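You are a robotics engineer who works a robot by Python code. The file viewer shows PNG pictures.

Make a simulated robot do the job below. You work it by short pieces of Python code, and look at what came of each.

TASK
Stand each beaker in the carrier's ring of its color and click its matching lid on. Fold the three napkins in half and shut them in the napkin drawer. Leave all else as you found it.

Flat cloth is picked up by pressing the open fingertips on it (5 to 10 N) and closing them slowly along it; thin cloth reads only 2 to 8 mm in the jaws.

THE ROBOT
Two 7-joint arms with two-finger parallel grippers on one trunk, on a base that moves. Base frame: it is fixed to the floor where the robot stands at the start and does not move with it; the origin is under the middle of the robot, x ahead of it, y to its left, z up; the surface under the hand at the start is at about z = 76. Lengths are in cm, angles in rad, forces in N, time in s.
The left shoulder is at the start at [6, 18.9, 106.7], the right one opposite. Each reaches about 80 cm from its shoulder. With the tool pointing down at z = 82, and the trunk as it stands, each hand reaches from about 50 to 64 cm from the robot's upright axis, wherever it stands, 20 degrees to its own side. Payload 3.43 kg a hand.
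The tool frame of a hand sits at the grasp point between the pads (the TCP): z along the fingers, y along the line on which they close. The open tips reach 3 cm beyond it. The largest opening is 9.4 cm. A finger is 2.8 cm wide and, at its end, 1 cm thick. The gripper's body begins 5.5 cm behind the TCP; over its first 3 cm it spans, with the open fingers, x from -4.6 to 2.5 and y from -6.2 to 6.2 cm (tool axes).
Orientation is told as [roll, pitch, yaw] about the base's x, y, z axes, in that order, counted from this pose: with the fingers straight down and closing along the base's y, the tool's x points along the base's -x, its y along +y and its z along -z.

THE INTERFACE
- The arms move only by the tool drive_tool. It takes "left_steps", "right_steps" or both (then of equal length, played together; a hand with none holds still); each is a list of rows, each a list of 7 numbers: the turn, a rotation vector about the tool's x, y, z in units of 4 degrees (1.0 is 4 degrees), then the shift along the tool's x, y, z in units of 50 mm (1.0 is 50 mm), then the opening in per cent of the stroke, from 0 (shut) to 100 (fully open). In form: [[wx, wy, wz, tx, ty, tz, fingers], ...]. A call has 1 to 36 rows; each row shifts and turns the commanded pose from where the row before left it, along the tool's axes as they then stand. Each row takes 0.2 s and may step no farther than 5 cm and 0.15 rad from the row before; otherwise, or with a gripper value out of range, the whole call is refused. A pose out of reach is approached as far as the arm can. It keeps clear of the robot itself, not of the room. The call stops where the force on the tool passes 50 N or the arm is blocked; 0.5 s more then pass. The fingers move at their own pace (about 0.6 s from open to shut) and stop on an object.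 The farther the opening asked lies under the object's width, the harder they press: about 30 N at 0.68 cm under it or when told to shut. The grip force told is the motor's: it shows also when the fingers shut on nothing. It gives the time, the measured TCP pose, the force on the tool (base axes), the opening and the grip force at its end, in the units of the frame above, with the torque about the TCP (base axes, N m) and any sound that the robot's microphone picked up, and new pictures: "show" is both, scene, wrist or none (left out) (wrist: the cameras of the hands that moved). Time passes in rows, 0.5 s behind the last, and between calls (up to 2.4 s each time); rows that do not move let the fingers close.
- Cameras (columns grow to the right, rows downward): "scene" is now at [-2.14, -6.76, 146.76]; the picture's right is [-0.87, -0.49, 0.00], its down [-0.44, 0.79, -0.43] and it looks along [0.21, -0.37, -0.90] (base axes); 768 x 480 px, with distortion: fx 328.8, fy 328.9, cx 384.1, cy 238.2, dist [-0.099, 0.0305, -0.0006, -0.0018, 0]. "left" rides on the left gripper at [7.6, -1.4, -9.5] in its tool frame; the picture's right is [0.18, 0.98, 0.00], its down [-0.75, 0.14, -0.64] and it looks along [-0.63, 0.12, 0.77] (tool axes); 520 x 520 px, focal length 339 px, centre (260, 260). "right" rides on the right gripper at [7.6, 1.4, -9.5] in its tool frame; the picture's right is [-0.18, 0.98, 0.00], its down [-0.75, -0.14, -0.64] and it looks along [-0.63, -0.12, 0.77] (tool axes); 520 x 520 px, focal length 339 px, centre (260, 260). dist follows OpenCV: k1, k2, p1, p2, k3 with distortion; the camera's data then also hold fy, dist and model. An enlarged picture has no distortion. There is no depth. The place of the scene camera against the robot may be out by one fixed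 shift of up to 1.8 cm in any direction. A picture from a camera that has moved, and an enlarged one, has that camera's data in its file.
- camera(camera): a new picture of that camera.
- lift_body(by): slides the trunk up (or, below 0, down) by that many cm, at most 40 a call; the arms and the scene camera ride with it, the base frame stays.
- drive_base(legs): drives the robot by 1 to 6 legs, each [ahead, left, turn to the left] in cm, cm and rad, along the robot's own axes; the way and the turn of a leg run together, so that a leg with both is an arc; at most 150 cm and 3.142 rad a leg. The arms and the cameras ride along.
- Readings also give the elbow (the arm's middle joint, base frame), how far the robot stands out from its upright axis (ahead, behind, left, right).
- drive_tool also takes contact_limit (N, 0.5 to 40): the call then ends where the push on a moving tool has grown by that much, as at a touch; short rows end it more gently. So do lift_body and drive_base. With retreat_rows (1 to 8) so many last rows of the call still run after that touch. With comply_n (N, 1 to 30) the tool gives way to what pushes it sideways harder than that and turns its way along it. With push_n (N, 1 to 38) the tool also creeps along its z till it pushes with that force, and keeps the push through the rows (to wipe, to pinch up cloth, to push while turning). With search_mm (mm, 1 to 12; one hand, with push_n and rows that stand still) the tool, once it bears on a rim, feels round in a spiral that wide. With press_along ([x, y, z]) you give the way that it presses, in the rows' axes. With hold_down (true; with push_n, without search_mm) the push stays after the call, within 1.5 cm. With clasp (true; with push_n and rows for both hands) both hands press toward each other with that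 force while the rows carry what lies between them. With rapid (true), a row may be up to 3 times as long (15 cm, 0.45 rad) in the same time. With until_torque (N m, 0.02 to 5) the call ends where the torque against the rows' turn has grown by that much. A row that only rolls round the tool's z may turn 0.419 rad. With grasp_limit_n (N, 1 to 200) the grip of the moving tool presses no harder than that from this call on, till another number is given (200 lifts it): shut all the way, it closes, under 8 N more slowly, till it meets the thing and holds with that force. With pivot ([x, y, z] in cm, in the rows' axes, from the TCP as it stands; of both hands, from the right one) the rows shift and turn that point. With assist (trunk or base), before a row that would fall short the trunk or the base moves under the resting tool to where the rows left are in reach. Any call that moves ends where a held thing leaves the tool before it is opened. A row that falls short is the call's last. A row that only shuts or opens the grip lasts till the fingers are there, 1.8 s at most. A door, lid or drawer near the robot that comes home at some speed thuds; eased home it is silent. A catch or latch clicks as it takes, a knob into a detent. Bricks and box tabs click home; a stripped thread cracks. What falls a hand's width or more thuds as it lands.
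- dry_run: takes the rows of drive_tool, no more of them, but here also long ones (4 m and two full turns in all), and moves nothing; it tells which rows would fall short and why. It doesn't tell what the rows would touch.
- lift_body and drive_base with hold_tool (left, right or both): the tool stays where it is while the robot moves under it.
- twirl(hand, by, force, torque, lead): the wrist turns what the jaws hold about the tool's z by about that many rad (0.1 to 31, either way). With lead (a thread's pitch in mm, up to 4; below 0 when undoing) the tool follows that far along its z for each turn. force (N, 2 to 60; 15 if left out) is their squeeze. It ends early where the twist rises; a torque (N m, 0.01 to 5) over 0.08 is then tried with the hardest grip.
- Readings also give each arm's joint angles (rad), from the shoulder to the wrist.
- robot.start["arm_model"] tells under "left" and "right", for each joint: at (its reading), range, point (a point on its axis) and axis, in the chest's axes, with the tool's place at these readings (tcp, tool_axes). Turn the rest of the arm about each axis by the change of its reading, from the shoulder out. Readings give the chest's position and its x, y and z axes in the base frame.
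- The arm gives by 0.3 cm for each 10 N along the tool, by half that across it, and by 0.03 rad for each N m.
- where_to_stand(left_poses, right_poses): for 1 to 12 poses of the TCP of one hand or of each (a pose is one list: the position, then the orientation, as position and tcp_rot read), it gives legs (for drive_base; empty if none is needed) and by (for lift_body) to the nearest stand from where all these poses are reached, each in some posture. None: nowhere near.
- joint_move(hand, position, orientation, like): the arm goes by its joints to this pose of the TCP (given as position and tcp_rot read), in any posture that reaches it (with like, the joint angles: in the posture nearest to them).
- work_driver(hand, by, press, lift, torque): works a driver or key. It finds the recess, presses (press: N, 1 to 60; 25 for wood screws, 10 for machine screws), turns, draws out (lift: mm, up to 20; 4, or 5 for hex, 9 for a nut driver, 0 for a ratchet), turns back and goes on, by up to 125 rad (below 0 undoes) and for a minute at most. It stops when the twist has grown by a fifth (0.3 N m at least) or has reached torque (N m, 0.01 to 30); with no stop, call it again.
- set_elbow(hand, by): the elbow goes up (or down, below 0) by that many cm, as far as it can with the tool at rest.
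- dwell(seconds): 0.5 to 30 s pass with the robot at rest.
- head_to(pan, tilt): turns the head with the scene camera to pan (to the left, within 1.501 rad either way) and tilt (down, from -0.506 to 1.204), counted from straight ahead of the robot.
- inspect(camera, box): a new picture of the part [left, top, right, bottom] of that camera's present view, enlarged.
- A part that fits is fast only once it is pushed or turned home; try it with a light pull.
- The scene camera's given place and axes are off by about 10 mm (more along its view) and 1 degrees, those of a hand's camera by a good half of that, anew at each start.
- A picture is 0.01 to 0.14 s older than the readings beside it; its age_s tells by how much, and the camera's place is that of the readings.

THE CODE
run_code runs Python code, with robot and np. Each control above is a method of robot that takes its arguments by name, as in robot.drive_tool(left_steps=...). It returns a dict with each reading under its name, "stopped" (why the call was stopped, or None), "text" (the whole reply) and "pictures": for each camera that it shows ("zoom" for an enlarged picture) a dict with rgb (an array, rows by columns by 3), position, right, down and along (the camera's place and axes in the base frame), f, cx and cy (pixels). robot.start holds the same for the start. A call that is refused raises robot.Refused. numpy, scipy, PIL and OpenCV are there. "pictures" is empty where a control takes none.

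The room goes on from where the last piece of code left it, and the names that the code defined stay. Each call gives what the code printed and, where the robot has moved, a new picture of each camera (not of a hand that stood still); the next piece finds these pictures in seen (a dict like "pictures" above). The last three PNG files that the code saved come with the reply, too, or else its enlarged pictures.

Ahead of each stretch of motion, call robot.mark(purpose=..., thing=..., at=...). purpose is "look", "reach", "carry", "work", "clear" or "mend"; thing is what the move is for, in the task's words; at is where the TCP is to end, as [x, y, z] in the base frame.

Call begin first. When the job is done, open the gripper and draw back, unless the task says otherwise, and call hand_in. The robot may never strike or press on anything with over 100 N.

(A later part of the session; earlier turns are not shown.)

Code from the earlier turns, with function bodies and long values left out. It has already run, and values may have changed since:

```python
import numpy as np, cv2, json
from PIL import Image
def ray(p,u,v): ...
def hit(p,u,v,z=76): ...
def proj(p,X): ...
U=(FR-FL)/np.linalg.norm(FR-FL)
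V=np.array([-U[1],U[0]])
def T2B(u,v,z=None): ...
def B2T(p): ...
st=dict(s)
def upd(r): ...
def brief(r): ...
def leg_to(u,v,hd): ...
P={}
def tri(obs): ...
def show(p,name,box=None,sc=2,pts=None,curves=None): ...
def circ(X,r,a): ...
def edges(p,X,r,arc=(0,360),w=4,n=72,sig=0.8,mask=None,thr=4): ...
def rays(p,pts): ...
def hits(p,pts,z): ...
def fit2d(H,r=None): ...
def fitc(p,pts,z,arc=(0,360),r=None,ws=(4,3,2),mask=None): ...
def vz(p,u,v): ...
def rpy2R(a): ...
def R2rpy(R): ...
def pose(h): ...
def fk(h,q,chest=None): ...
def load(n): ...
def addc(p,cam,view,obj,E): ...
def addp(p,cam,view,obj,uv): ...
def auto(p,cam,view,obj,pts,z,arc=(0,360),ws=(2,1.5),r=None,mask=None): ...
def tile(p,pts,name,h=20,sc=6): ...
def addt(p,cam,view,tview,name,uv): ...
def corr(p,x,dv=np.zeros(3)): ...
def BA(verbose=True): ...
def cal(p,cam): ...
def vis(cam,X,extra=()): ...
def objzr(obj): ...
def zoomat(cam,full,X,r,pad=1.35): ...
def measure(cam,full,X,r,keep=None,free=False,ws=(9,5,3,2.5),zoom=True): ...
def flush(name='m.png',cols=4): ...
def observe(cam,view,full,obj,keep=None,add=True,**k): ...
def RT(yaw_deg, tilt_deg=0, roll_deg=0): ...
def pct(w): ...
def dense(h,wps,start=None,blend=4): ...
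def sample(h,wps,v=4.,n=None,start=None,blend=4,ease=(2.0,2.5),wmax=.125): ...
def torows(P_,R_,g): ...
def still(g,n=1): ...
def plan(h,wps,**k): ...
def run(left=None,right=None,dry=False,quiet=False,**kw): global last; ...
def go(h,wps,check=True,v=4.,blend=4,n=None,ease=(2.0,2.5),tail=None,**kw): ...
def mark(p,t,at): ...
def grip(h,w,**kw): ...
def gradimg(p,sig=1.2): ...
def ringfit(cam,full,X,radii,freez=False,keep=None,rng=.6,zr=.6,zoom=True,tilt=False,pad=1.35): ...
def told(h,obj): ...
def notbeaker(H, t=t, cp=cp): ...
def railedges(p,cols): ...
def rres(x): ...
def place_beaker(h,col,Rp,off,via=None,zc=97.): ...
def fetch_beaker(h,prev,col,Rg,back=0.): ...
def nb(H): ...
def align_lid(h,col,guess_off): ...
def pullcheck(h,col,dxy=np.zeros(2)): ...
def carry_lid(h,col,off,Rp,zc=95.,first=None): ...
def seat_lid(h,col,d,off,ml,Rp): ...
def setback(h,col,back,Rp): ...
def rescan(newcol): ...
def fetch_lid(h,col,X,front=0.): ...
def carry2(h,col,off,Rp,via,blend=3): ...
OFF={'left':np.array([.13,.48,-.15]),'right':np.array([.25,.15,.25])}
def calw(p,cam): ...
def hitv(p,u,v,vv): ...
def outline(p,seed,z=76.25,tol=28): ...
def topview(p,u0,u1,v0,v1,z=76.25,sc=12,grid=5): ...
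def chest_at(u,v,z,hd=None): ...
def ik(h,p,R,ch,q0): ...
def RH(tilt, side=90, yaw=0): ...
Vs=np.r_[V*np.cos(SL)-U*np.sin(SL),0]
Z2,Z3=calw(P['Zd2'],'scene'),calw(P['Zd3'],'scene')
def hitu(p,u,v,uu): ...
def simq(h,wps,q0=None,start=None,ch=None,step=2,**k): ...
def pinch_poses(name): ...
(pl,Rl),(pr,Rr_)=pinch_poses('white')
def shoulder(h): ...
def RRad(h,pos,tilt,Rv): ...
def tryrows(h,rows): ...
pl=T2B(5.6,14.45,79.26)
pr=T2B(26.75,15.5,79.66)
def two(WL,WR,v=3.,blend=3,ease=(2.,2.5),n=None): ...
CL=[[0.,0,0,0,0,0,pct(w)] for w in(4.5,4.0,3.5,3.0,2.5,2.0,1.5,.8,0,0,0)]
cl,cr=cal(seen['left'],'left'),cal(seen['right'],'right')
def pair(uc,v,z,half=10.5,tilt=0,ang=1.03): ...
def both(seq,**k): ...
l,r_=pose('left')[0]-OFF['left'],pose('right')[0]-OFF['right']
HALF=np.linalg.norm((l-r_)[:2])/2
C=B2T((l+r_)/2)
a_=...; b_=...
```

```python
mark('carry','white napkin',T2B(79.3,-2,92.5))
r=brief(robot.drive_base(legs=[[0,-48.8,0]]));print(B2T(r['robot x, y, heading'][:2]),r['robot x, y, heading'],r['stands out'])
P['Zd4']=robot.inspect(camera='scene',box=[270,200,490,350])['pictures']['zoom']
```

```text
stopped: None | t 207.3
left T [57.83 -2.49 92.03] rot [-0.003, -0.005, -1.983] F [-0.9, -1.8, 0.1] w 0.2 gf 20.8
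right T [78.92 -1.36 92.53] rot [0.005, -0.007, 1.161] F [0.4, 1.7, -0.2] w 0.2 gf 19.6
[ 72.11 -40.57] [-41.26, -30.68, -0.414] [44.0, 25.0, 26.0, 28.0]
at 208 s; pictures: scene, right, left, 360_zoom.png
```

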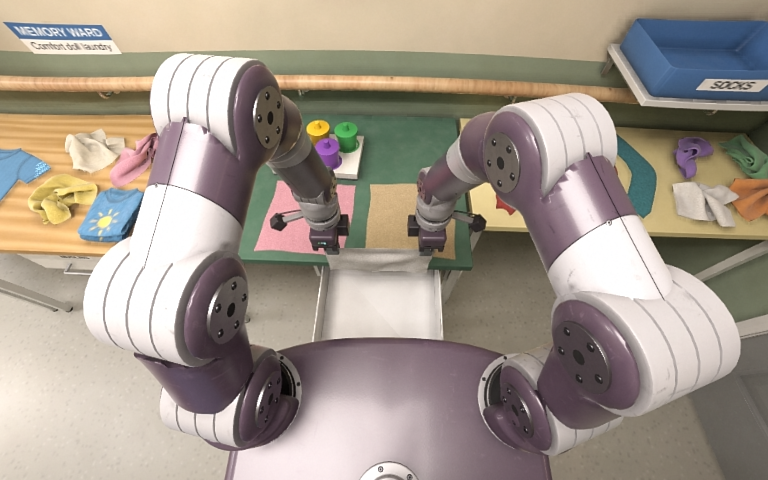

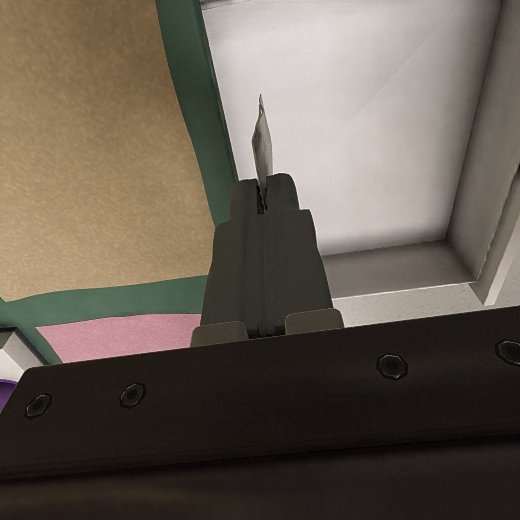

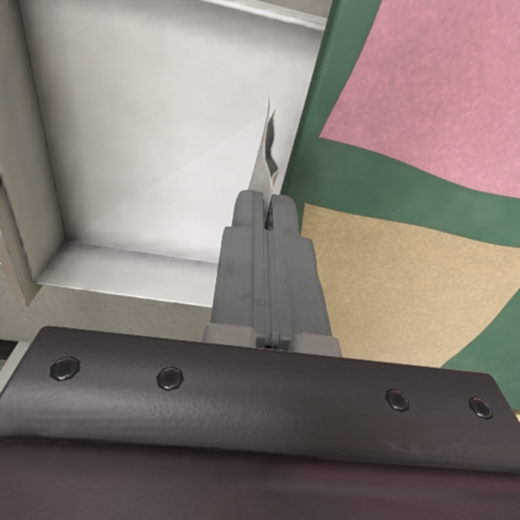

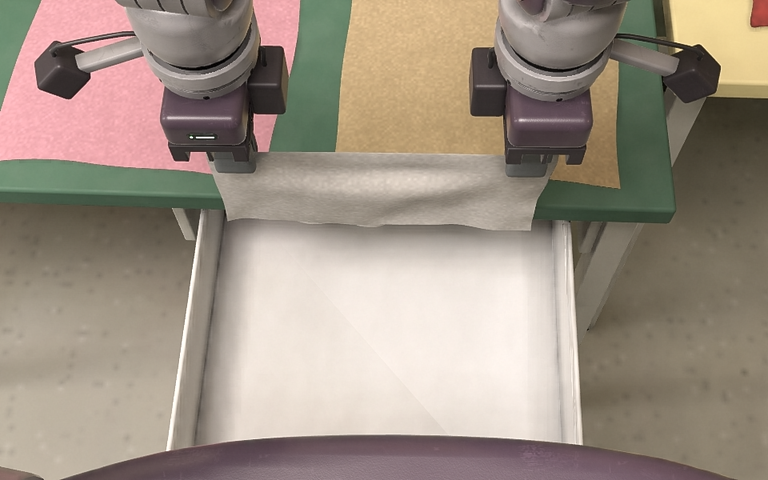

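```python
Z4=calw(P['Zd4'],'scene');cl,cr=calw(seen['left'],'left'),calw(seen['right'],'right')
for z in(60,60.5,61,61.5,62):
    print(z,'floor L',B2T(hit(Z4,224,217,z))[:2],B2T(hit(Z4,198,440,z))[:2],'R',B2T(hit(Z4,552,224,z))[:2],B2T(hit(Z4,558,438,z))[:2],'R old',B2T(hit(Z3,389,71,z))[:2],B2T(hit(Z3,483,355,z))[:2],'| wrist corners',B2T(hit(cr,447,240,z))[:2],B2T(hit(cl,65,240,z))[:2])
for z in(69.5,70,70.5):
    print(z,'top L',B2T(hit(Z4,204,211,z))[:2],B2T(hit(Z4,170,448,z))[:2],'R',B2T(hit(Z4,567,223,z))[:2],B2T(hit(Z4,579,440,z))[:2],'| wrist',B2T(hit(cr,474,284,z))[:2],B2T(hit(cl,38,283,z))[:2])
print('edge',B2T(hit(Z4,100,190,76.1)),B2T(hit(Z4,620,208,76.1)))
# hanging corners seen from the wrists, in the plane of the cloth's side edge
for nm,c,pts,sg in(('left',cl,[(269,96),(275,110)],-1),('right',cr,[(261,93)],1)):
    t=B2T(pose(nm)[0]-OFF[nm]);print(nm,t,[hitu(c,*q,t[0]+sg*2.2) for q in pts])
print(st['left_joint angles'],st['right_joint angles'])
```

```text
60 floor L [51.74  6.38] [ 52.43 -15.88] R [85.06  7.36] [ 85.09 -13.98] R old [86.22  7.85] [ 86.67 -22.19] | wrist corners [ 50.94 -27.2 ] [ 87.36 -26.89]
60.5 floor L [51.84  6.15] [ 52.53 -16.  ] R [84.99  7.13] [ 85.02 -14.11] R old [85.88  7.6 ] [ 86.33 -22.27] | wrist corners [ 51.36 -26.9 ] [ 86.91 -26.61]
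61 floor L [51.94  5.92] [ 52.63 -16.11] R [84.91  6.9 ] [ 84.95 -14.23] R old [85.54  7.36] [ 85.99 -22.36] | wrist corners [ 51.79 -26.6 ] [ 86.46 -26.34]
61.5 floor L [52.05  5.69] [ 52.73 -16.22] R [84.84  6.66] [ 84.88 -14.35] R old [85.2   7.12] [ 85.65 -22.45] | wrist corners [ 52.21 -26.3 ] [ 86.01 -26.07]
62 floor L [52.15  5.46] [ 52.83 -16.33] R [84.77  6.43] [ 84.81 -14.47] R old [84.87  6.87] [ 85.31 -22.53] | wrist corners [ 52.64 -26.  ] [ 85.56 -25.8 ]
69.5 top L [51.78  2.54] [ 52.14 -18.77] R [85.07  3.09] [ 85.44 -16.37] | wrist [ 50.75 -26.7 ] [ 87.21 -26.29]
70 top L [51.9  2.3] [ 52.25 -18.88] R [84.99  2.86] [ 85.36 -16.5 ] | wrist [ 51.3  -26.32] [ 86.63 -25.95]
70.5 top L [52.01  2.07] [ 52.36 -18.99] R [84.91  2.62] [ 85.28 -16.62] | wrist [ 51.86 -25.94] [ 86.05 -25.61]
edge [44.09  0.98 76.1 ] [88.57  1.63 76.1 ]
left [58.32 -2.4  92.18] [array([56.12, -2.33, 76.43]), array([56.12, -1.99, 79.29])]
right [79.17 -1.52 92.28] [array([81.37, -1.9 , 81.74])]
[-0.171, 0.353, 0.607, 1.847, 0.024, 0.337, -1.417] [-0.321, 0.175, 0.941, 1.532, 0.01, 0.497, -1.265]
at 208 s; pictures: none, as the robot has not moved
```

```python
ZF=61.85
def LD(v,h,half): return ((68.85-.018*(v+2),v,ZF+h+3.05),dict(half=half))
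hf=HALF-.02
a_,b_=both([LD(-2.3,15,hf),LD(-2.5,11.3,hf),LD(-4,9.8,hf),LD(-7.3,7.6,hf)],v=2.8,blend=[2,1,1],ease=(2,9))
print(len(a_));assert run(a_,b_,dry=True)
mark('carry','white napkin',T2B(79.3,-14,66))
run(a_,b_)
z=robot.inspect(camera='scene',box=[280,230,480,355])
```

```text
13
dry: every row is in reach {'left_steps': 13, 'right_steps': 13}
left n 13 T [57.85 -7.64 72.29] rot [0.002, -0.002, -1.55] F [-0.8, -2.0, -0.2] w 0.2 gf 20.6
right n 13 T [78.79 -7.02 72.75] rot [0.0, 0.0, 1.59] F [0.3, 2.2, -0.1] w 0.2 gf 19.2
    {'stopped': None, 'clock': 210.7, "left joints allow a turn about the tool's z of": [4.363, -4.363], "right joints allow a turn about the tool's z of": [6.283, -4.712], 'stops so far': '1, the hardest at 50 N'}
at 211 s; pictures: scene, right, left, 364_zoom.png
```

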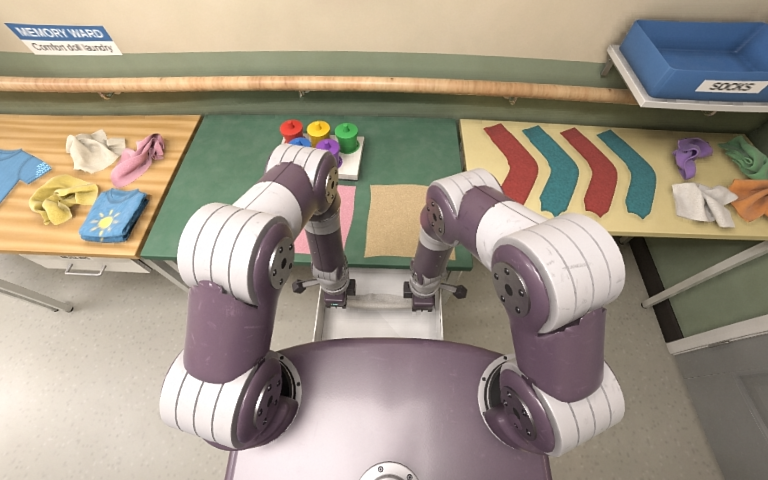

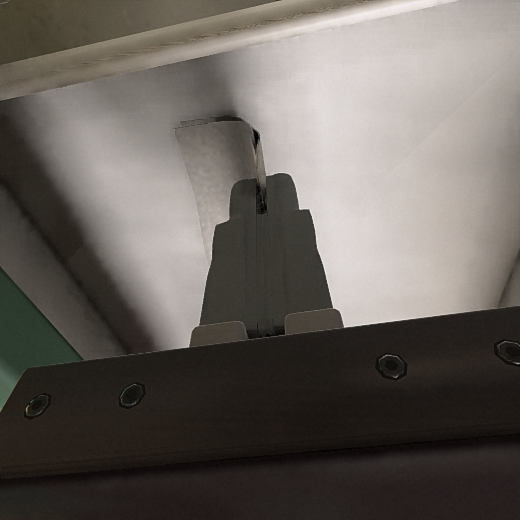

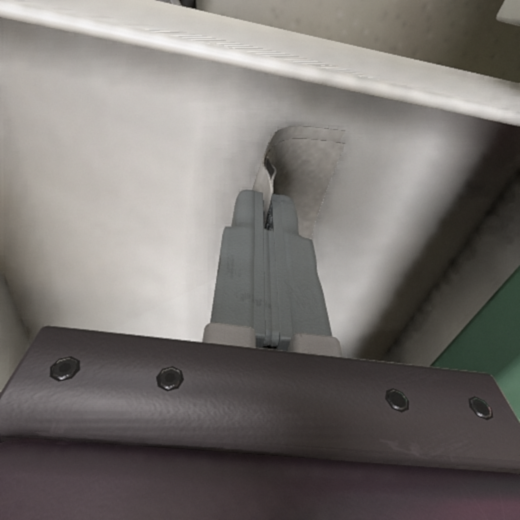

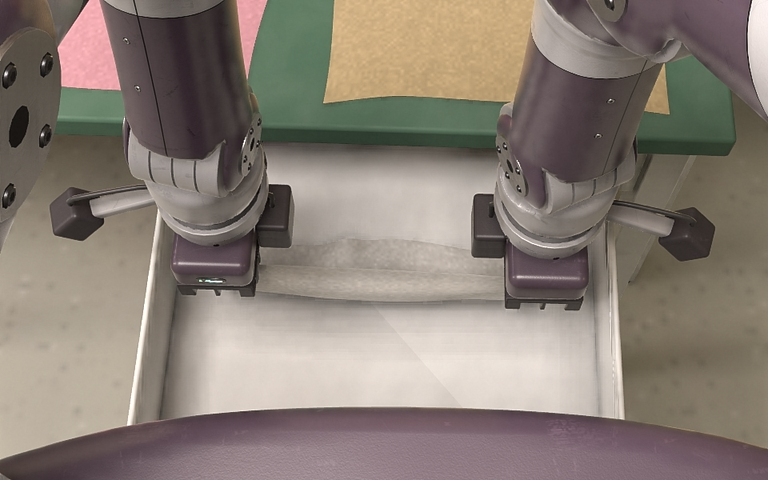

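```python
cl,cr=calw(seen['left'],'left'),calw(seen['right'],'right');Z5=calw(z['pictures']['zoom'],'scene')
for nm,c,q in(('left',cl,(345,130)),('right',cr,(175,127))):
    t=B2T(pose(nm)[0]-OFF[nm])
    for zz in(61.5,62,62.5,63):
        X=B2T(hit(c,*q,zz));print(nm,zz,X[:2]-t[:2],'length',X[1]-t[1]+t[2]-3.05-zz)
A=robot.inspect(camera='left',box=[220,80,400,260])['pictures']['zoom'];B=robot.inspect(camera='right',box=[140,80,320,260])['pictures']['zoom']
Image.fromarray(np.hstack([A['rgb'],B['rgb']])).save('a.png')
```

```text
left 61.5 [-2.14  4.74] length 12.628809351410993
left 62 [-2.28  4.58] length 11.971360118114873
left 62.5 [-2.43  4.42] length 11.313910884818753
left 63 [-2.57  4.27] length 10.656461651522633
right 61.5 [1.54 4.94] length 12.885441563240548
right 62 [1.69 4.79] length 12.242726716434007
right 62.5 [1.83 4.65] length 11.600011869627465
right 63 [1.98 4.51] length 10.957297022820924
at 211 s; pictures: a.png
```

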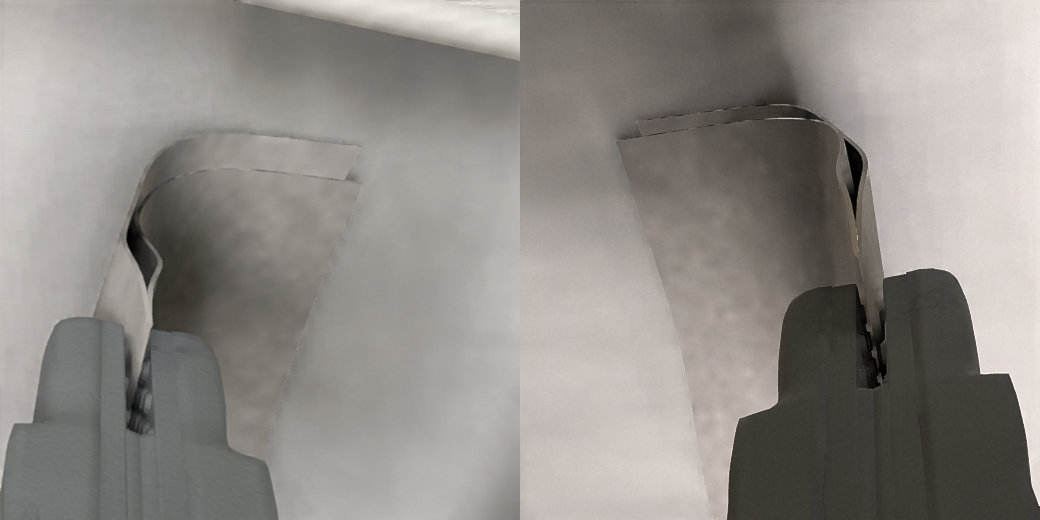

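```python
ZF=62.1
a_,b_=both([LD(-11.3,3.2,hf),LD(-13.5,1.2,hf)],v=1.5,blend=1,ease=(2,2.5))
assert run(a_,b_,dry=True)
run(a_,b_)
z=robot.inspect(camera='scene',box=[280,230,480,355])
```

```text
dry: every row is in reach {'left_steps': 8, 'right_steps': 8}
left n 8 T [ 58.26 -13.75  66.26] rot [0.0, -0.004, -1.557] F [-1.1, -2.7, -0.1] w 0.2 gf 20.4
right n 8 T [ 79.18 -13.13  66.63] rot [0.0, 0.0, 1.59] F [0.9, 2.9, -0.1] w 0.2 gf 19.8
    {'stopped': None, 'clock': 212.8, "left joints allow a turn about the tool's z of": [1.571, -4.189], "right joints allow a turn about the tool's z of": [6.283, -1.92], 'stops so far': '1, the hardest at 50 N'}
at 213 s; pictures: scene, right, left, 370_zoom.png
```

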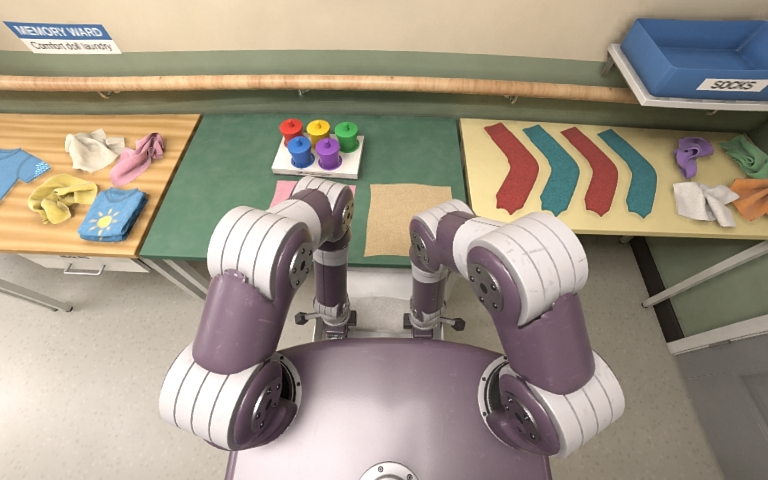

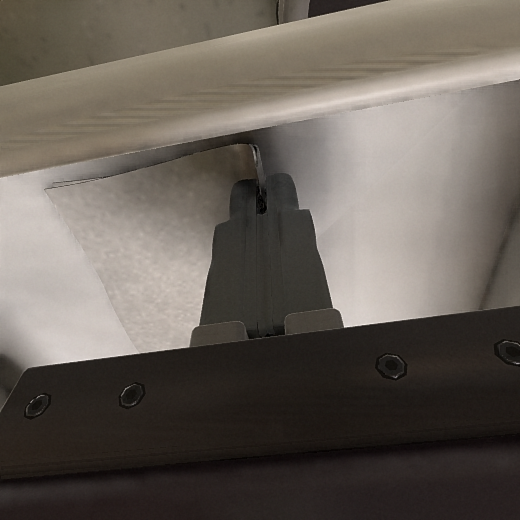

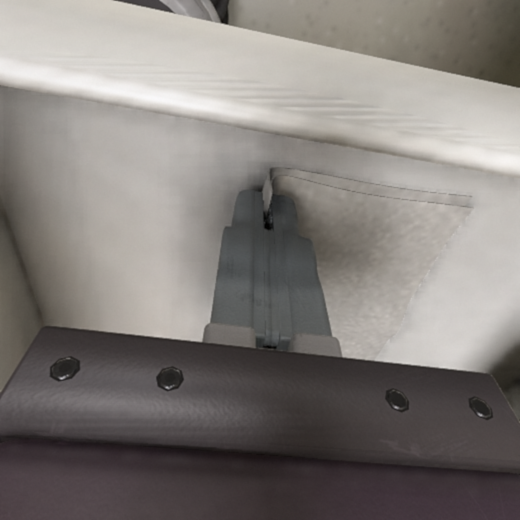

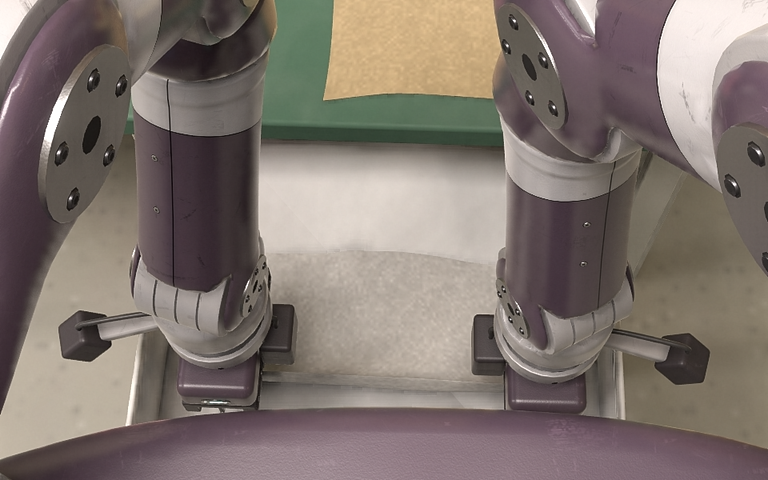

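```python
def release_rows(h,steps):
    p,R=pose(h);Ps=[p];gs=[0]
    for dv,dz,w in steps: Ps.append(Ps[-1]-dv*Vs+[0,0,dz]);gs.append(pct(w))
    return torows(np.array(Ps),[R]*len(Ps),gs)
REL=[(.3,0,1.5),(.7,0,3.0),(.9,0,3.2),(.8,0,3.2),(.6,.1,3.2)]
mark('clear','white napkin',pose('right')[0]-3.3*Vs)
run(release_rows('left',REL),release_rows('right',REL))
z=robot.inspect(camera='scene',box=[280,230,480,355])
```

```text
left n 5 T [ 58.26 -17.09  66.4 ] rot [-0.002, 0.003, -1.557] F [0.2, 0.0, -0.3] w 3.03 gf 0.1
right n 5 T [ 79.28 -16.36  66.68] rot [0.002, 0.0, 1.591] F [-0.3, -0.2, 0.0] w 3.03 gf 0.0
    {'stopped': None, 'clock': 214.8, "left joints allow a turn about the tool's z of": [1.745, -4.189], "right joints allow a turn about the tool's z of": [4.189, -1.92], 'stops so far': '1, the hardest at 50 N'}
at 215 s; pictures: scene, right, left, 373_zoom.png
```

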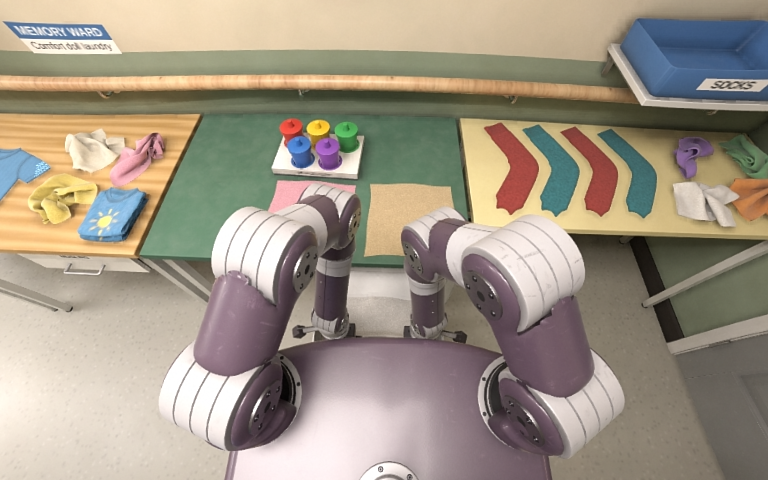

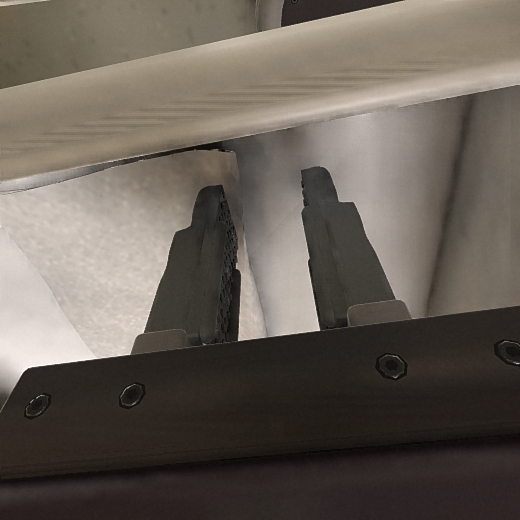

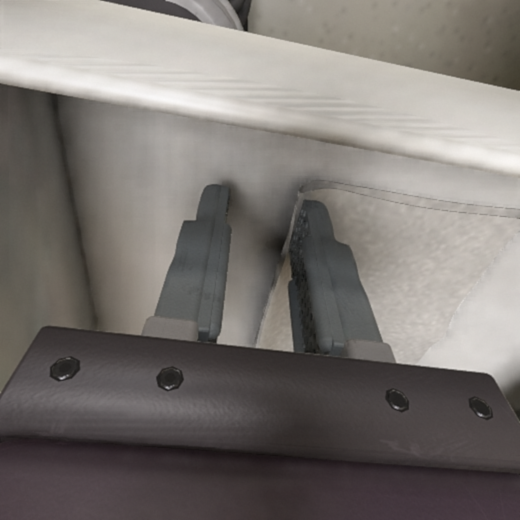

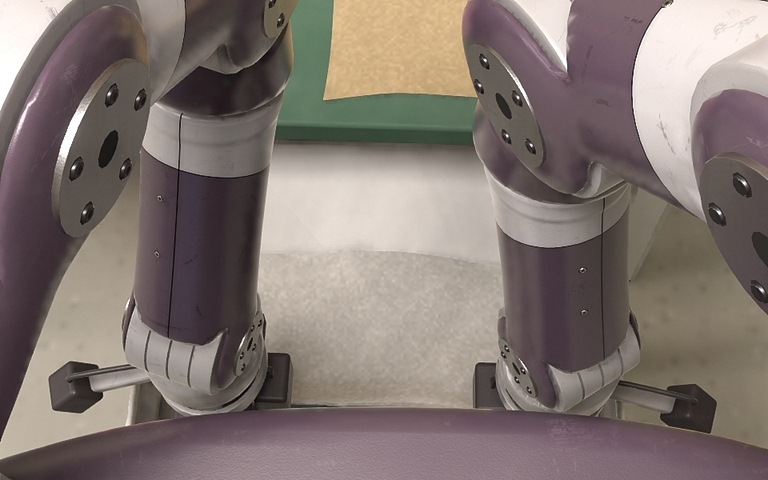

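```python
A=robot.inspect(camera='left',box=[200,150,410,360])['pictures']['zoom'];B=robot.inspect(camera='right',box=[130,120,340,330])['pictures']['zoom']
def stretch(im):
    im=im.astype(float);lo,hi=np.percentile(im,[1,99]);return (np.clip((im-lo)/(hi-lo),0,1)**.8*255).astype(np.uint8)
Image.fromarray(cv2.resize(np.hstack([stretch(A['rgb']),stretch(B['rgb'])]),None,fx=1.5,fy=1.5,interpolation=cv2.INTER_CUBIC)).save('a.png')
```

```text
at 215 s; pictures: a.png
```

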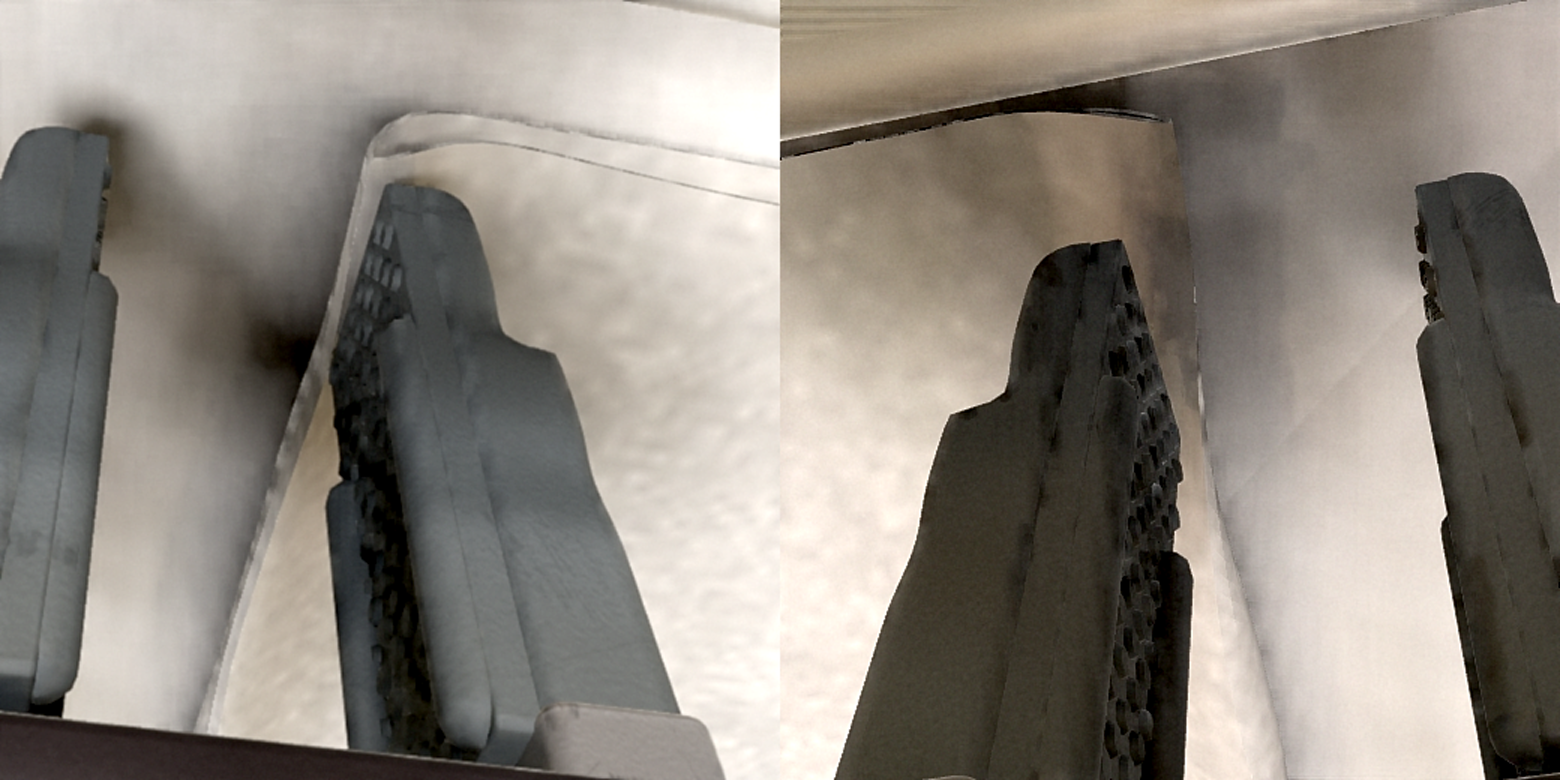

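```python
(pl,Rl),(pr,Rr_)=pinch_poses('tan')
l,r_=pose('left')[0],pose('right')[0]
WL=[(l+[0,0,5],),(l+5*Vs+[0,0,16],None,pct(5)),(pl-10*Vs+[0,0,5.5],Rl),(pl+[0,0,4],)]
WR=[(r_+[0,0,5],),(r_+5*Vs+[0,0,16],None,pct(5)),(pr-10*Vs+[0,0,5.5],Rr_),(pr+[0,0,4],)]
a_,b_=two(WL,WR,v=3.6,blend=[2,5,4]);assert run(a_,b_,dry=True)
mark('reach','tan napkin',pr)
run(a_,b_);print(st['left_joint angles'],st['right_joint angles'])
P['Zw']=robot.inspect(camera='scene',box=[300,255,460,355])['pictures']['zoom']
```

```text
dry: every row is in reach {'left_steps': 15, 'right_steps': 15}
left n 15 T [65.37 15.69 83.23] rot [-0.004, -0.002, -1.556] F [0.4, 0.0, 0.0] w 4.96 gf 0.2
right n 15 T [86.85 16.23 83.69] rot [-0.004, 0.003, 1.583] F [-0.4, 0.0, -0.1] w 5.02 gf 0.0
    {'stopped': None, 'clock': 218.6, "left joints allow a turn about the tool's z of": [1.571, -4.189], "right joints allow a turn about the tool's z of": [4.538, -1.396], 'stops so far': '1, the hardest at 50 N'}
[-0.276, 1.211, 0.157, 1.031, 0.003, 0.744, -1.318] [-0.044, 0.967, 0.571, 0.874, -0.007, 0.724, -1.499]
at 219 s; pictures: scene, right, left, 379_zoom.png
```

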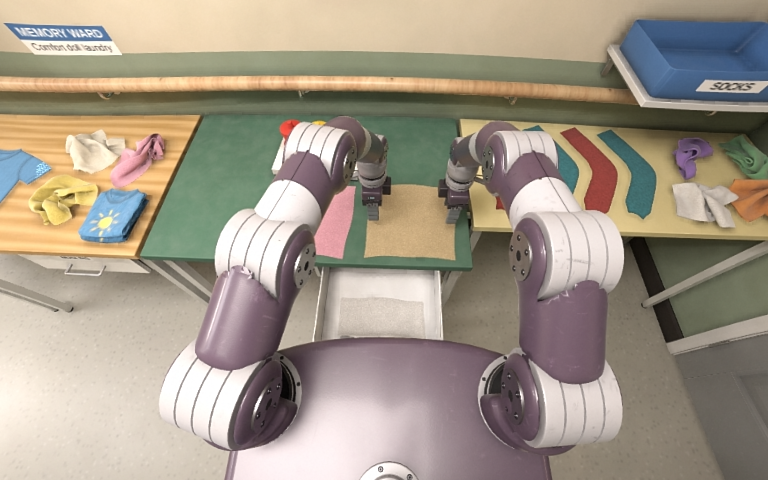

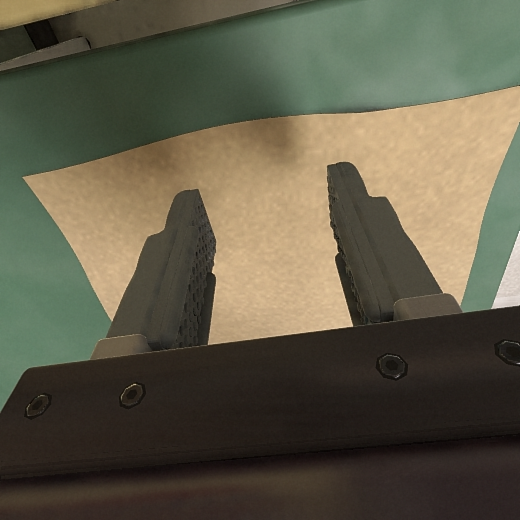

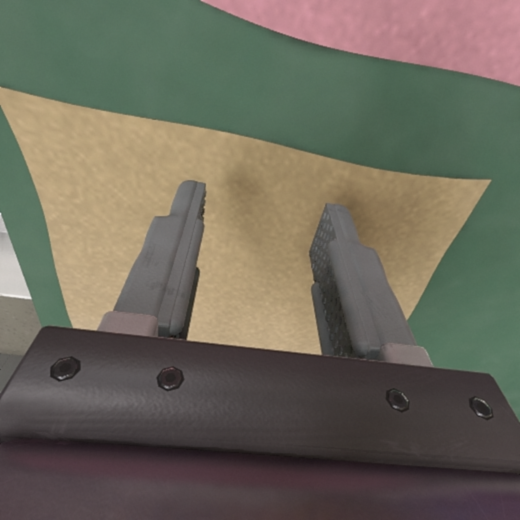

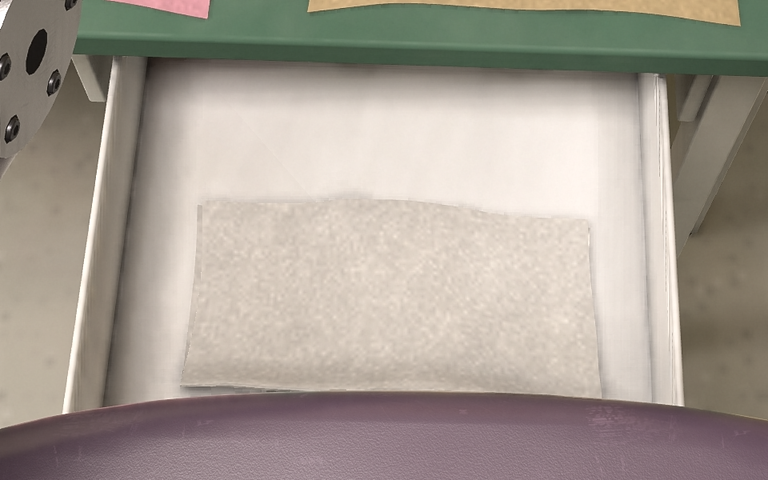

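```python
Zw=calw(P['Zw'],'scene');print([B2T(hit(Zw,*q,62.3))[:2] for q in[(200,204),(589,220),(601,398),(181,385)]])
cl,cr=cal(seen['left'],'left'),cal(seen['right'],'right');MID={}
for nm,c,z,pts_ in(('left',cl,76.15,[(490,180),(-3,86),(250,138)]),('right',cr,76.55,[(23,177),(523,85),(250,120)])):
    X=[B2T(hit(c,*q,z))[:2] for q in pts_];MID[nm]=(X[0]+X[1])/2;print(nm,X,'mid',MID[nm],'len',np.linalg.norm(X[0]-X[1]),'tcp',B2T(pose(nm)[0]))
pl=T2B(MID['left'][0]+2.3,MID['left'][1]+.04,79.15);pr=T2B(MID['right'][0]-1.8,MID['right'][1]-.03,79.62);print(B2T(pl),B2T(pr))
assert np.linalg.norm((pl-pose('left')[0])[:2])<.7 and np.linalg.norm((pr-pose('right')[0])[:2])<.7
def pinch(name,pl,pr,Rl,Rr_):
    a_,b_=two([(pl+[0,0,.4],Rl,pct(5))],[(pr+[0,0,.4],Rr_,pct(5))],v=1.6)
    mark('reach',name+' napkin',pr);run(a_,b_,quiet=True)
    mark('work',name+' napkin',pr)
    run(still(pct(5),4),still(pct(5),4),push_n=7)
    assert st['left_ft_force'][2]>4 and st['right_ft_force'][2]>4
    run(CL,CL,push_n=7,grasp_limit_n=30)
pinch('tan',pl,pr,Rl,Rr_)
z=robot.inspect(camera='scene',box=[340,165,480,275])
```

```text
[array([56.88, -3.96]), array([81.47, -3.7 ]), array([ 82.09, -14.69]), array([ 57.09, -15.26])]
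left [array([63.09, 27.77]), array([63.4 ,  3.06]), array([63.43, 14.71])] mid [63.24 15.42] len 24.7095012583849 tcp [65.37 15.69 83.23]
right [array([88.44, 28.76]), array([88.65,  4.15]), array([89.25, 16.46])] mid [88.54 16.45] len 24.607760697906993 tcp [86.85 16.23 83.69]
[65.54 15.46 79.15] [86.74 16.42 79.62]
left n 4 T [65.58 15.43 79.07] rot [0.003, 0.0, -1.547] F [0.8, -0.9, 7.5] w 4.95 gf 0.1
right n 4 T [86.69 16.44 79.53] rot [-0.004, 0.002, 1.588] F [-2.4, -1.0, 8.9] w 5.02 gf 0.1
    {'stopped': None, 'clock': 220.9, "left joints allow a turn about the tool's z of": [1.571, -4.189], "right joints allow a turn about the tool's z of": [4.363, -1.396], 'stops so far': '1, the hardest at 50 N'}
left n 11 T [65.59 15.49 79.05] rot [0.002, 0.0, -1.546] F [-1.5, -0.7, 6.6] w 0.2 gf 24.4
right n 11 T [86.69 16.48 79.54] rot [0.002, 0.002, 1.586] F [0.1, 0.8, 6.8] w 0.2 gf 25.2
    {'stopped': None, 'clock': 225.2, "left joints allow a turn about the tool's z of": [1.571, -4.189], "right joints allow a turn about the tool's z of": [4.363, -1.396], 'stops so far': '1, the hardest at 50 N'}
at 225 s; pictures: scene, right, left, 384_zoom.png
```

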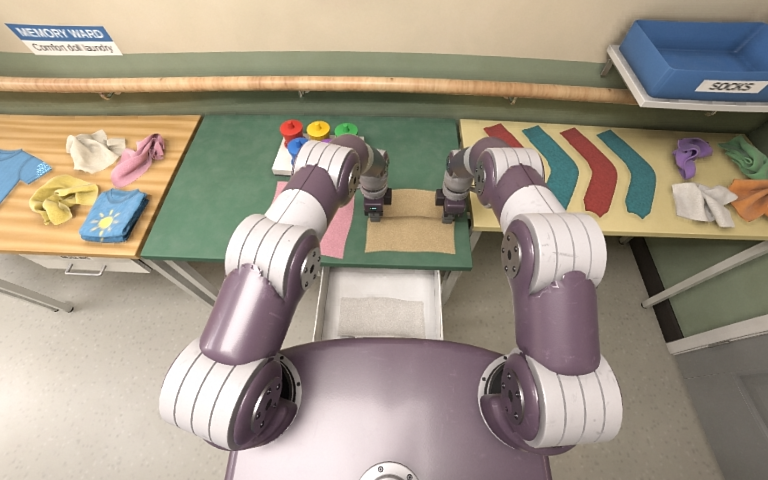

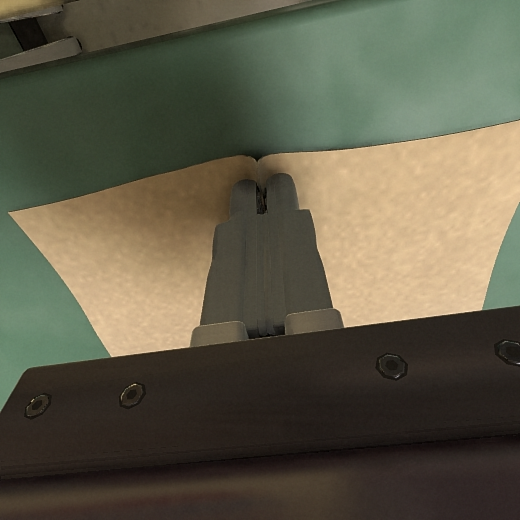

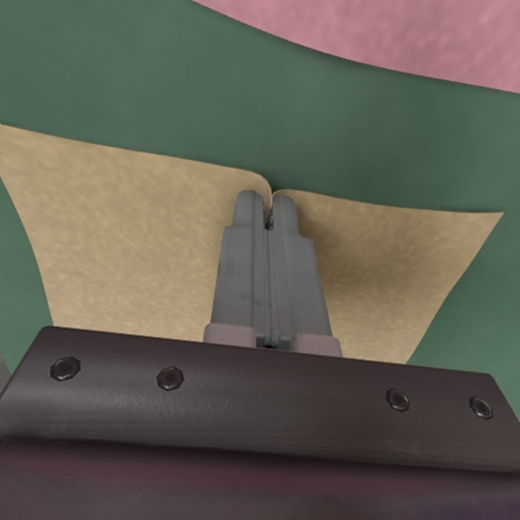

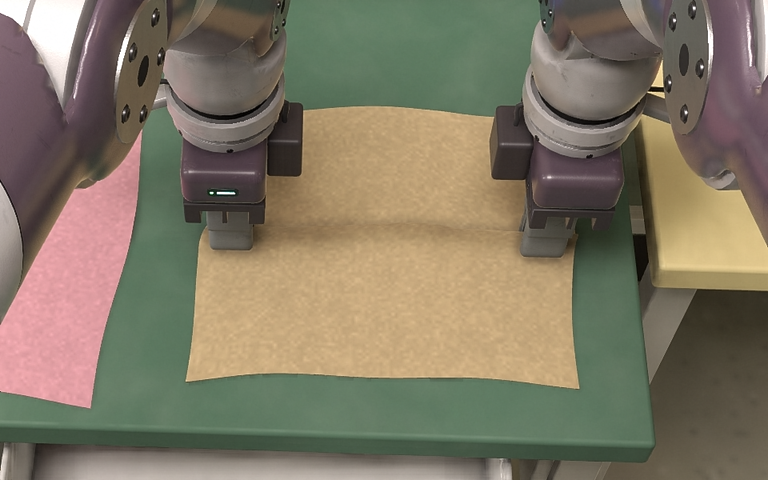

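```python
l,r_=pose('left')[0]-OFF['left'],pose('right')[0]-OFF['right'];HALF=np.linalg.norm((l-r_)[:2])/2;C=B2T((l+r_)/2);dd=B2T(r_)-B2T(l);AN=np.degrees(np.arctan2(dd[1],dd[0]));print(HALF,C,AN)
hf=HALF-.15
def LD(v,h,half,ang=1.6): return ((69.2-.018*(v+2),v,ZF+h+3.05),dict(half=half,ang=ang))
a_,b_=both([((C[0],C[1]-1,86.5),dict(half=hf,ang=1.8)),((C[0]-3,8,91),dict(half=hf,ang=1.6)),LD(-2.6,25.5,hf),LD(-2.6,13.5,hf)],v=2.6,blend=4)
assert run(a_,b_,dry=True)
mark('work','tan napkin',T2B(79.3,-2.6,78.7))
run(a_,b_)
A=robot.inspect(camera='left',box=[80,40,360,320])['pictures']['zoom'];B=robot.inspect(camera='right',box=[190,20,470,300])['pictures']['zoom']
Image.fromarray(cv2.resize(np.hstack([stretch(A['rgb']),stretch(B['rgb'])]),None,fx=1.5,fy=1.5,interpolation=cv2.INTER_CUBIC)).save('a.png')
```

```text
10.434774793928238 [76.51 15.95 79.25] 2.042019741788921
dry: every row is in reach {'left_steps': 16, 'right_steps': 16}
left n 16 T [58.34 -3.   78.21] rot [0.002, -0.003, -1.548] F [-0.1, -0.4, 0.2] w 0.2 gf 24.7
right n 16 T [79.26 -2.25 78.69] rot [-0.002, 0.002, 1.602] F [-0.2, 0.4, 0.0] w 0.2 gf 25.7
    {'stopped': None, 'clock': 228.9, "left joints allow a turn about the tool's z of": [4.363, -6.283], "right joints allow a turn about the tool's z of": [4.189, -1.745], 'stops so far': '1, the hardest at 50 N'}
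at 229 s; pictures: scene, right, left, a.png
```

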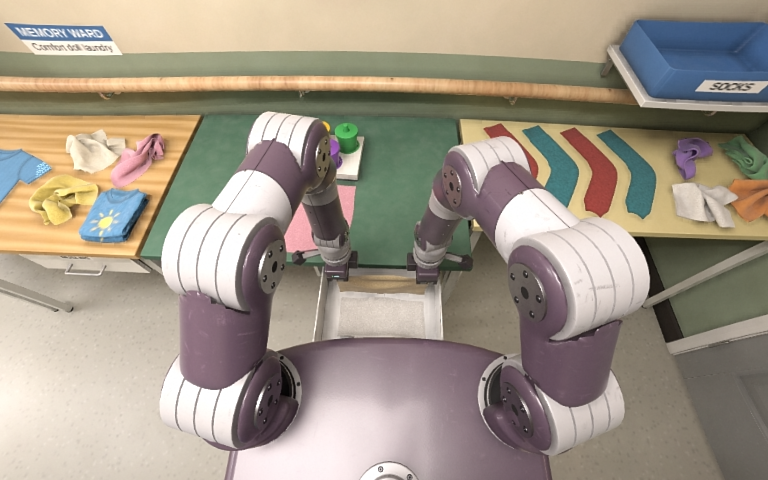

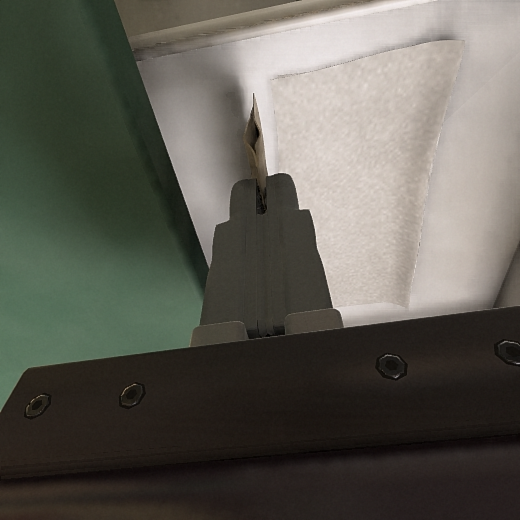

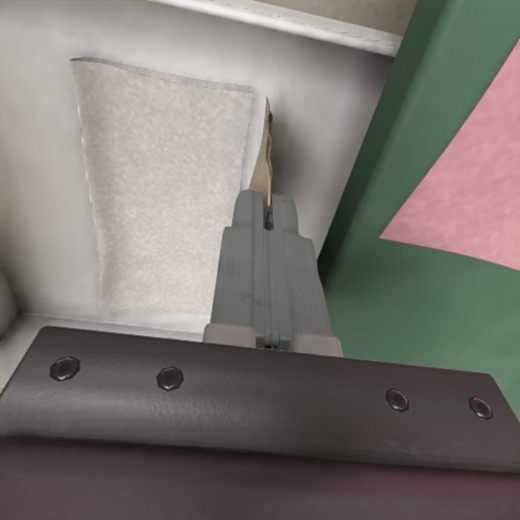

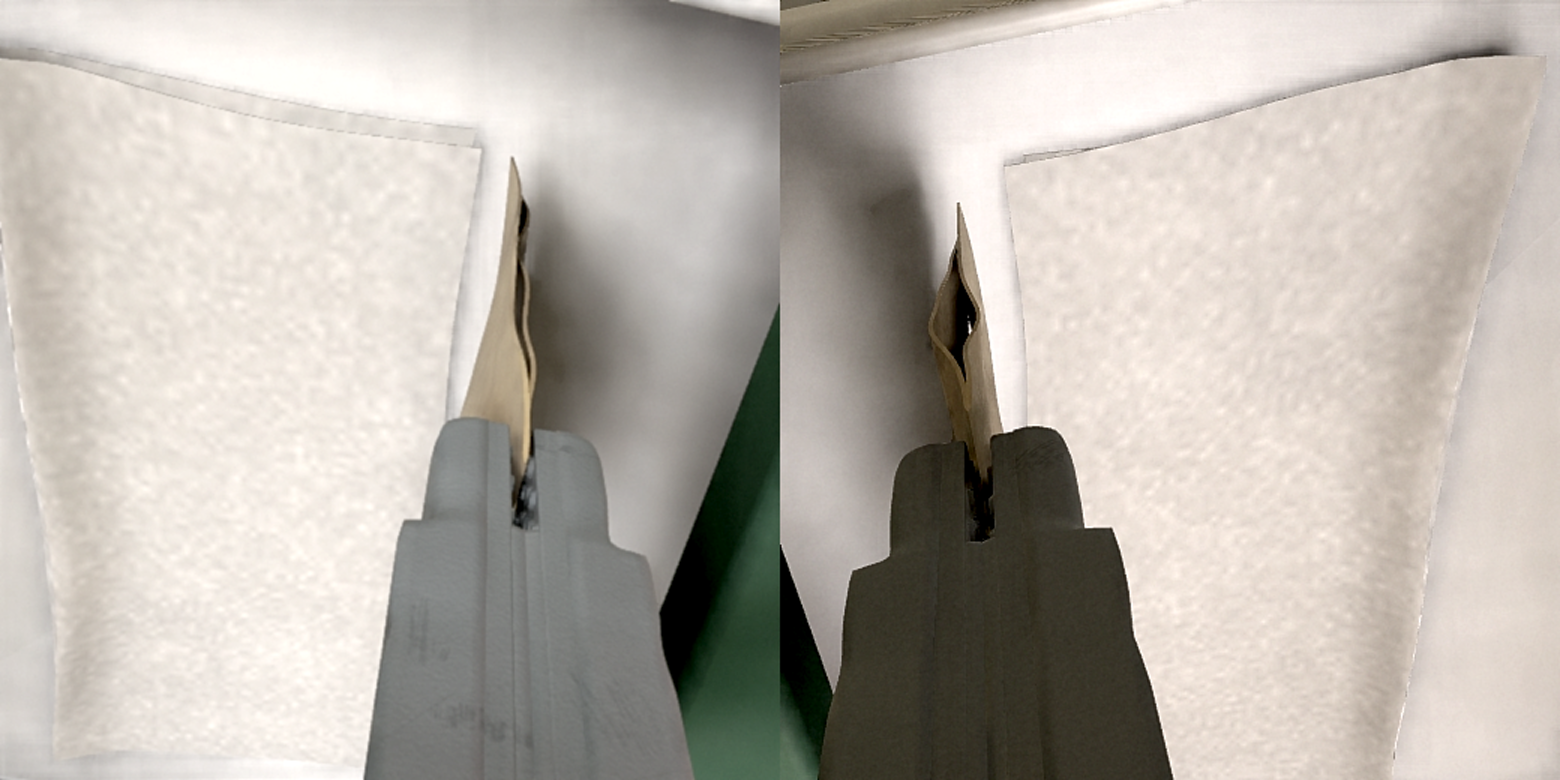

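```python
cl,cr=calw(seen['left'],'left'),calw(seen['right'],'right')
for nm,o in dict(foldL=[(cl,70.5,60),(cr,409,311)],foldR=[(cr,464,41),(cl,100,311)],foldLs=[(cl,70.5,60),(Zw,181,385)],freeL=[(cl,253,93),(Zw,203,204)],freeR=[(cr,270,79),(Zw,589,220)]).items():
    X,e=tri(o);print(nm,B2T(X),np.round(e,2))
A=robot.inspect(camera='left',box=[60,240,160,340])['pictures']['zoom'];B=robot.inspect(camera='right',box=[350,240,450,340])['pictures']['zoom']
Image.fromarray(cv2.resize(np.hstack([stretch(A['rgb']),stretch(B['rgb'])]),None,fx=1.3,fy=1.3,interpolation=cv2.INTER_CUBIC)).save('a.png')
```

```text
foldL [ 57.2  -15.32  63.61] [0.13 0.13]
foldR [ 81.99 -15.82  63.09] [0.23 0.23]
foldLs [ 57.26 -15.53  63.46] [0. 0.]
freeL [57.08 -3.86 62.16] [0.05 0.05]
freeR [81.48 -3.42 61.66] [0.08 0.08]
at 229 s; pictures: a.png
```

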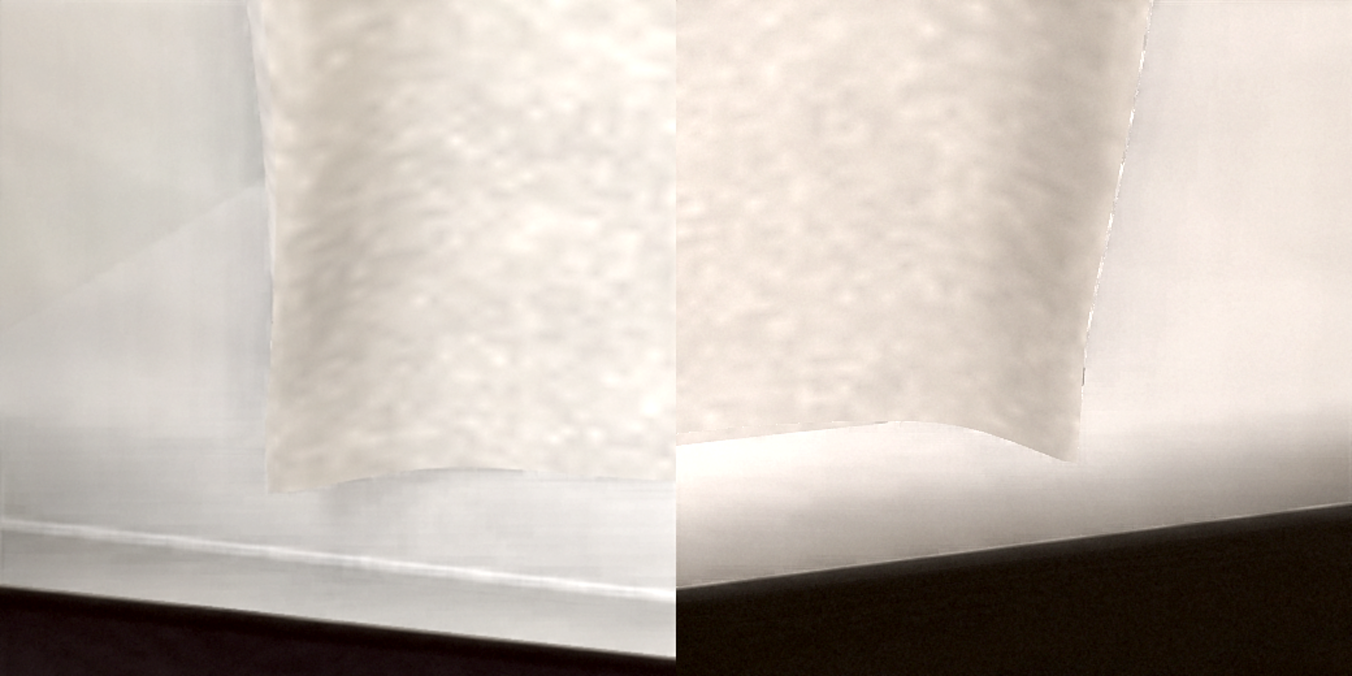

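```python
mark('carry','tan napkin',T2B(79.5,-14,66.6))
a_,b_=both([LD(-2.8,11.3,hf),LD(-4.3,9.8,hf),LD(-7.6,7.6,hf),LD(-11.9,3.4,hf),LD(-14.1,1.3,hf)],v=1.4,blend=1,ease=(2,2.5))
assert run(a_,b_,dry=True)
run(a_,b_)
assert abs(st['left_ft_force'][2])<3 and abs(st['right_ft_force'][2])<3
A0=robot.camera(camera='left')['pictures']['left']['rgb'];B0=robot.camera(camera='right')['pictures']['right']['rgb']
REL=[(.3,0,1.5),(.7,0,3.0),(.9,0,3.2),(.8,0,3.2),(.6,-.2,3.2)]
mark('clear','tan napkin',pose('right')[0]-3.3*Vs)
run(release_rows('left',REL),release_rows('right',REL))
Image.fromarray(np.hstack([A0,B0])).save('a.png')
```

```text
dry: every row is in reach {'left_steps': 14, 'right_steps': 14}
left n 14 T [ 58.66 -14.47  66.28] rot [-0.003, 0.004, -1.54] F [-0.3, -0.7, -0.2] w 0.2 gf 24.7
right n 14 T [ 79.4  -13.71  66.72] rot [0.004, -0.007, 1.601] F [0.3, 0.7, 0.0] w 0.2 gf 25.0
    {'stopped': None, 'clock': 232.5, "left joints allow a turn about the tool's z of": [1.745, -4.189], "right joints allow a turn about the tool's z of": [6.283, -4.712], 'stops so far': '1, the hardest at 50 N'}
left n 5 T [ 58.66 -17.78  66.07] rot [-0.005, 0.002, -1.54] F [0.2, -0.1, -0.1] w 3.03 gf 0.0
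right n 5 T [ 79.49 -16.95  66.53] rot [0.003, -0.005, 1.604] F [-0.2, -0.1, 0.0] w 3.32 gf 0.1
    {'stopped': None, 'clock': 234.2, "left joints allow a turn about the tool's z of": [1.745, -4.189], "right joints allow a turn about the tool's z of": [4.014, -2.094], 'stops so far': '1, the hardest at 50 N'}
at 234 s; pictures: scene, right, left, a.png
```

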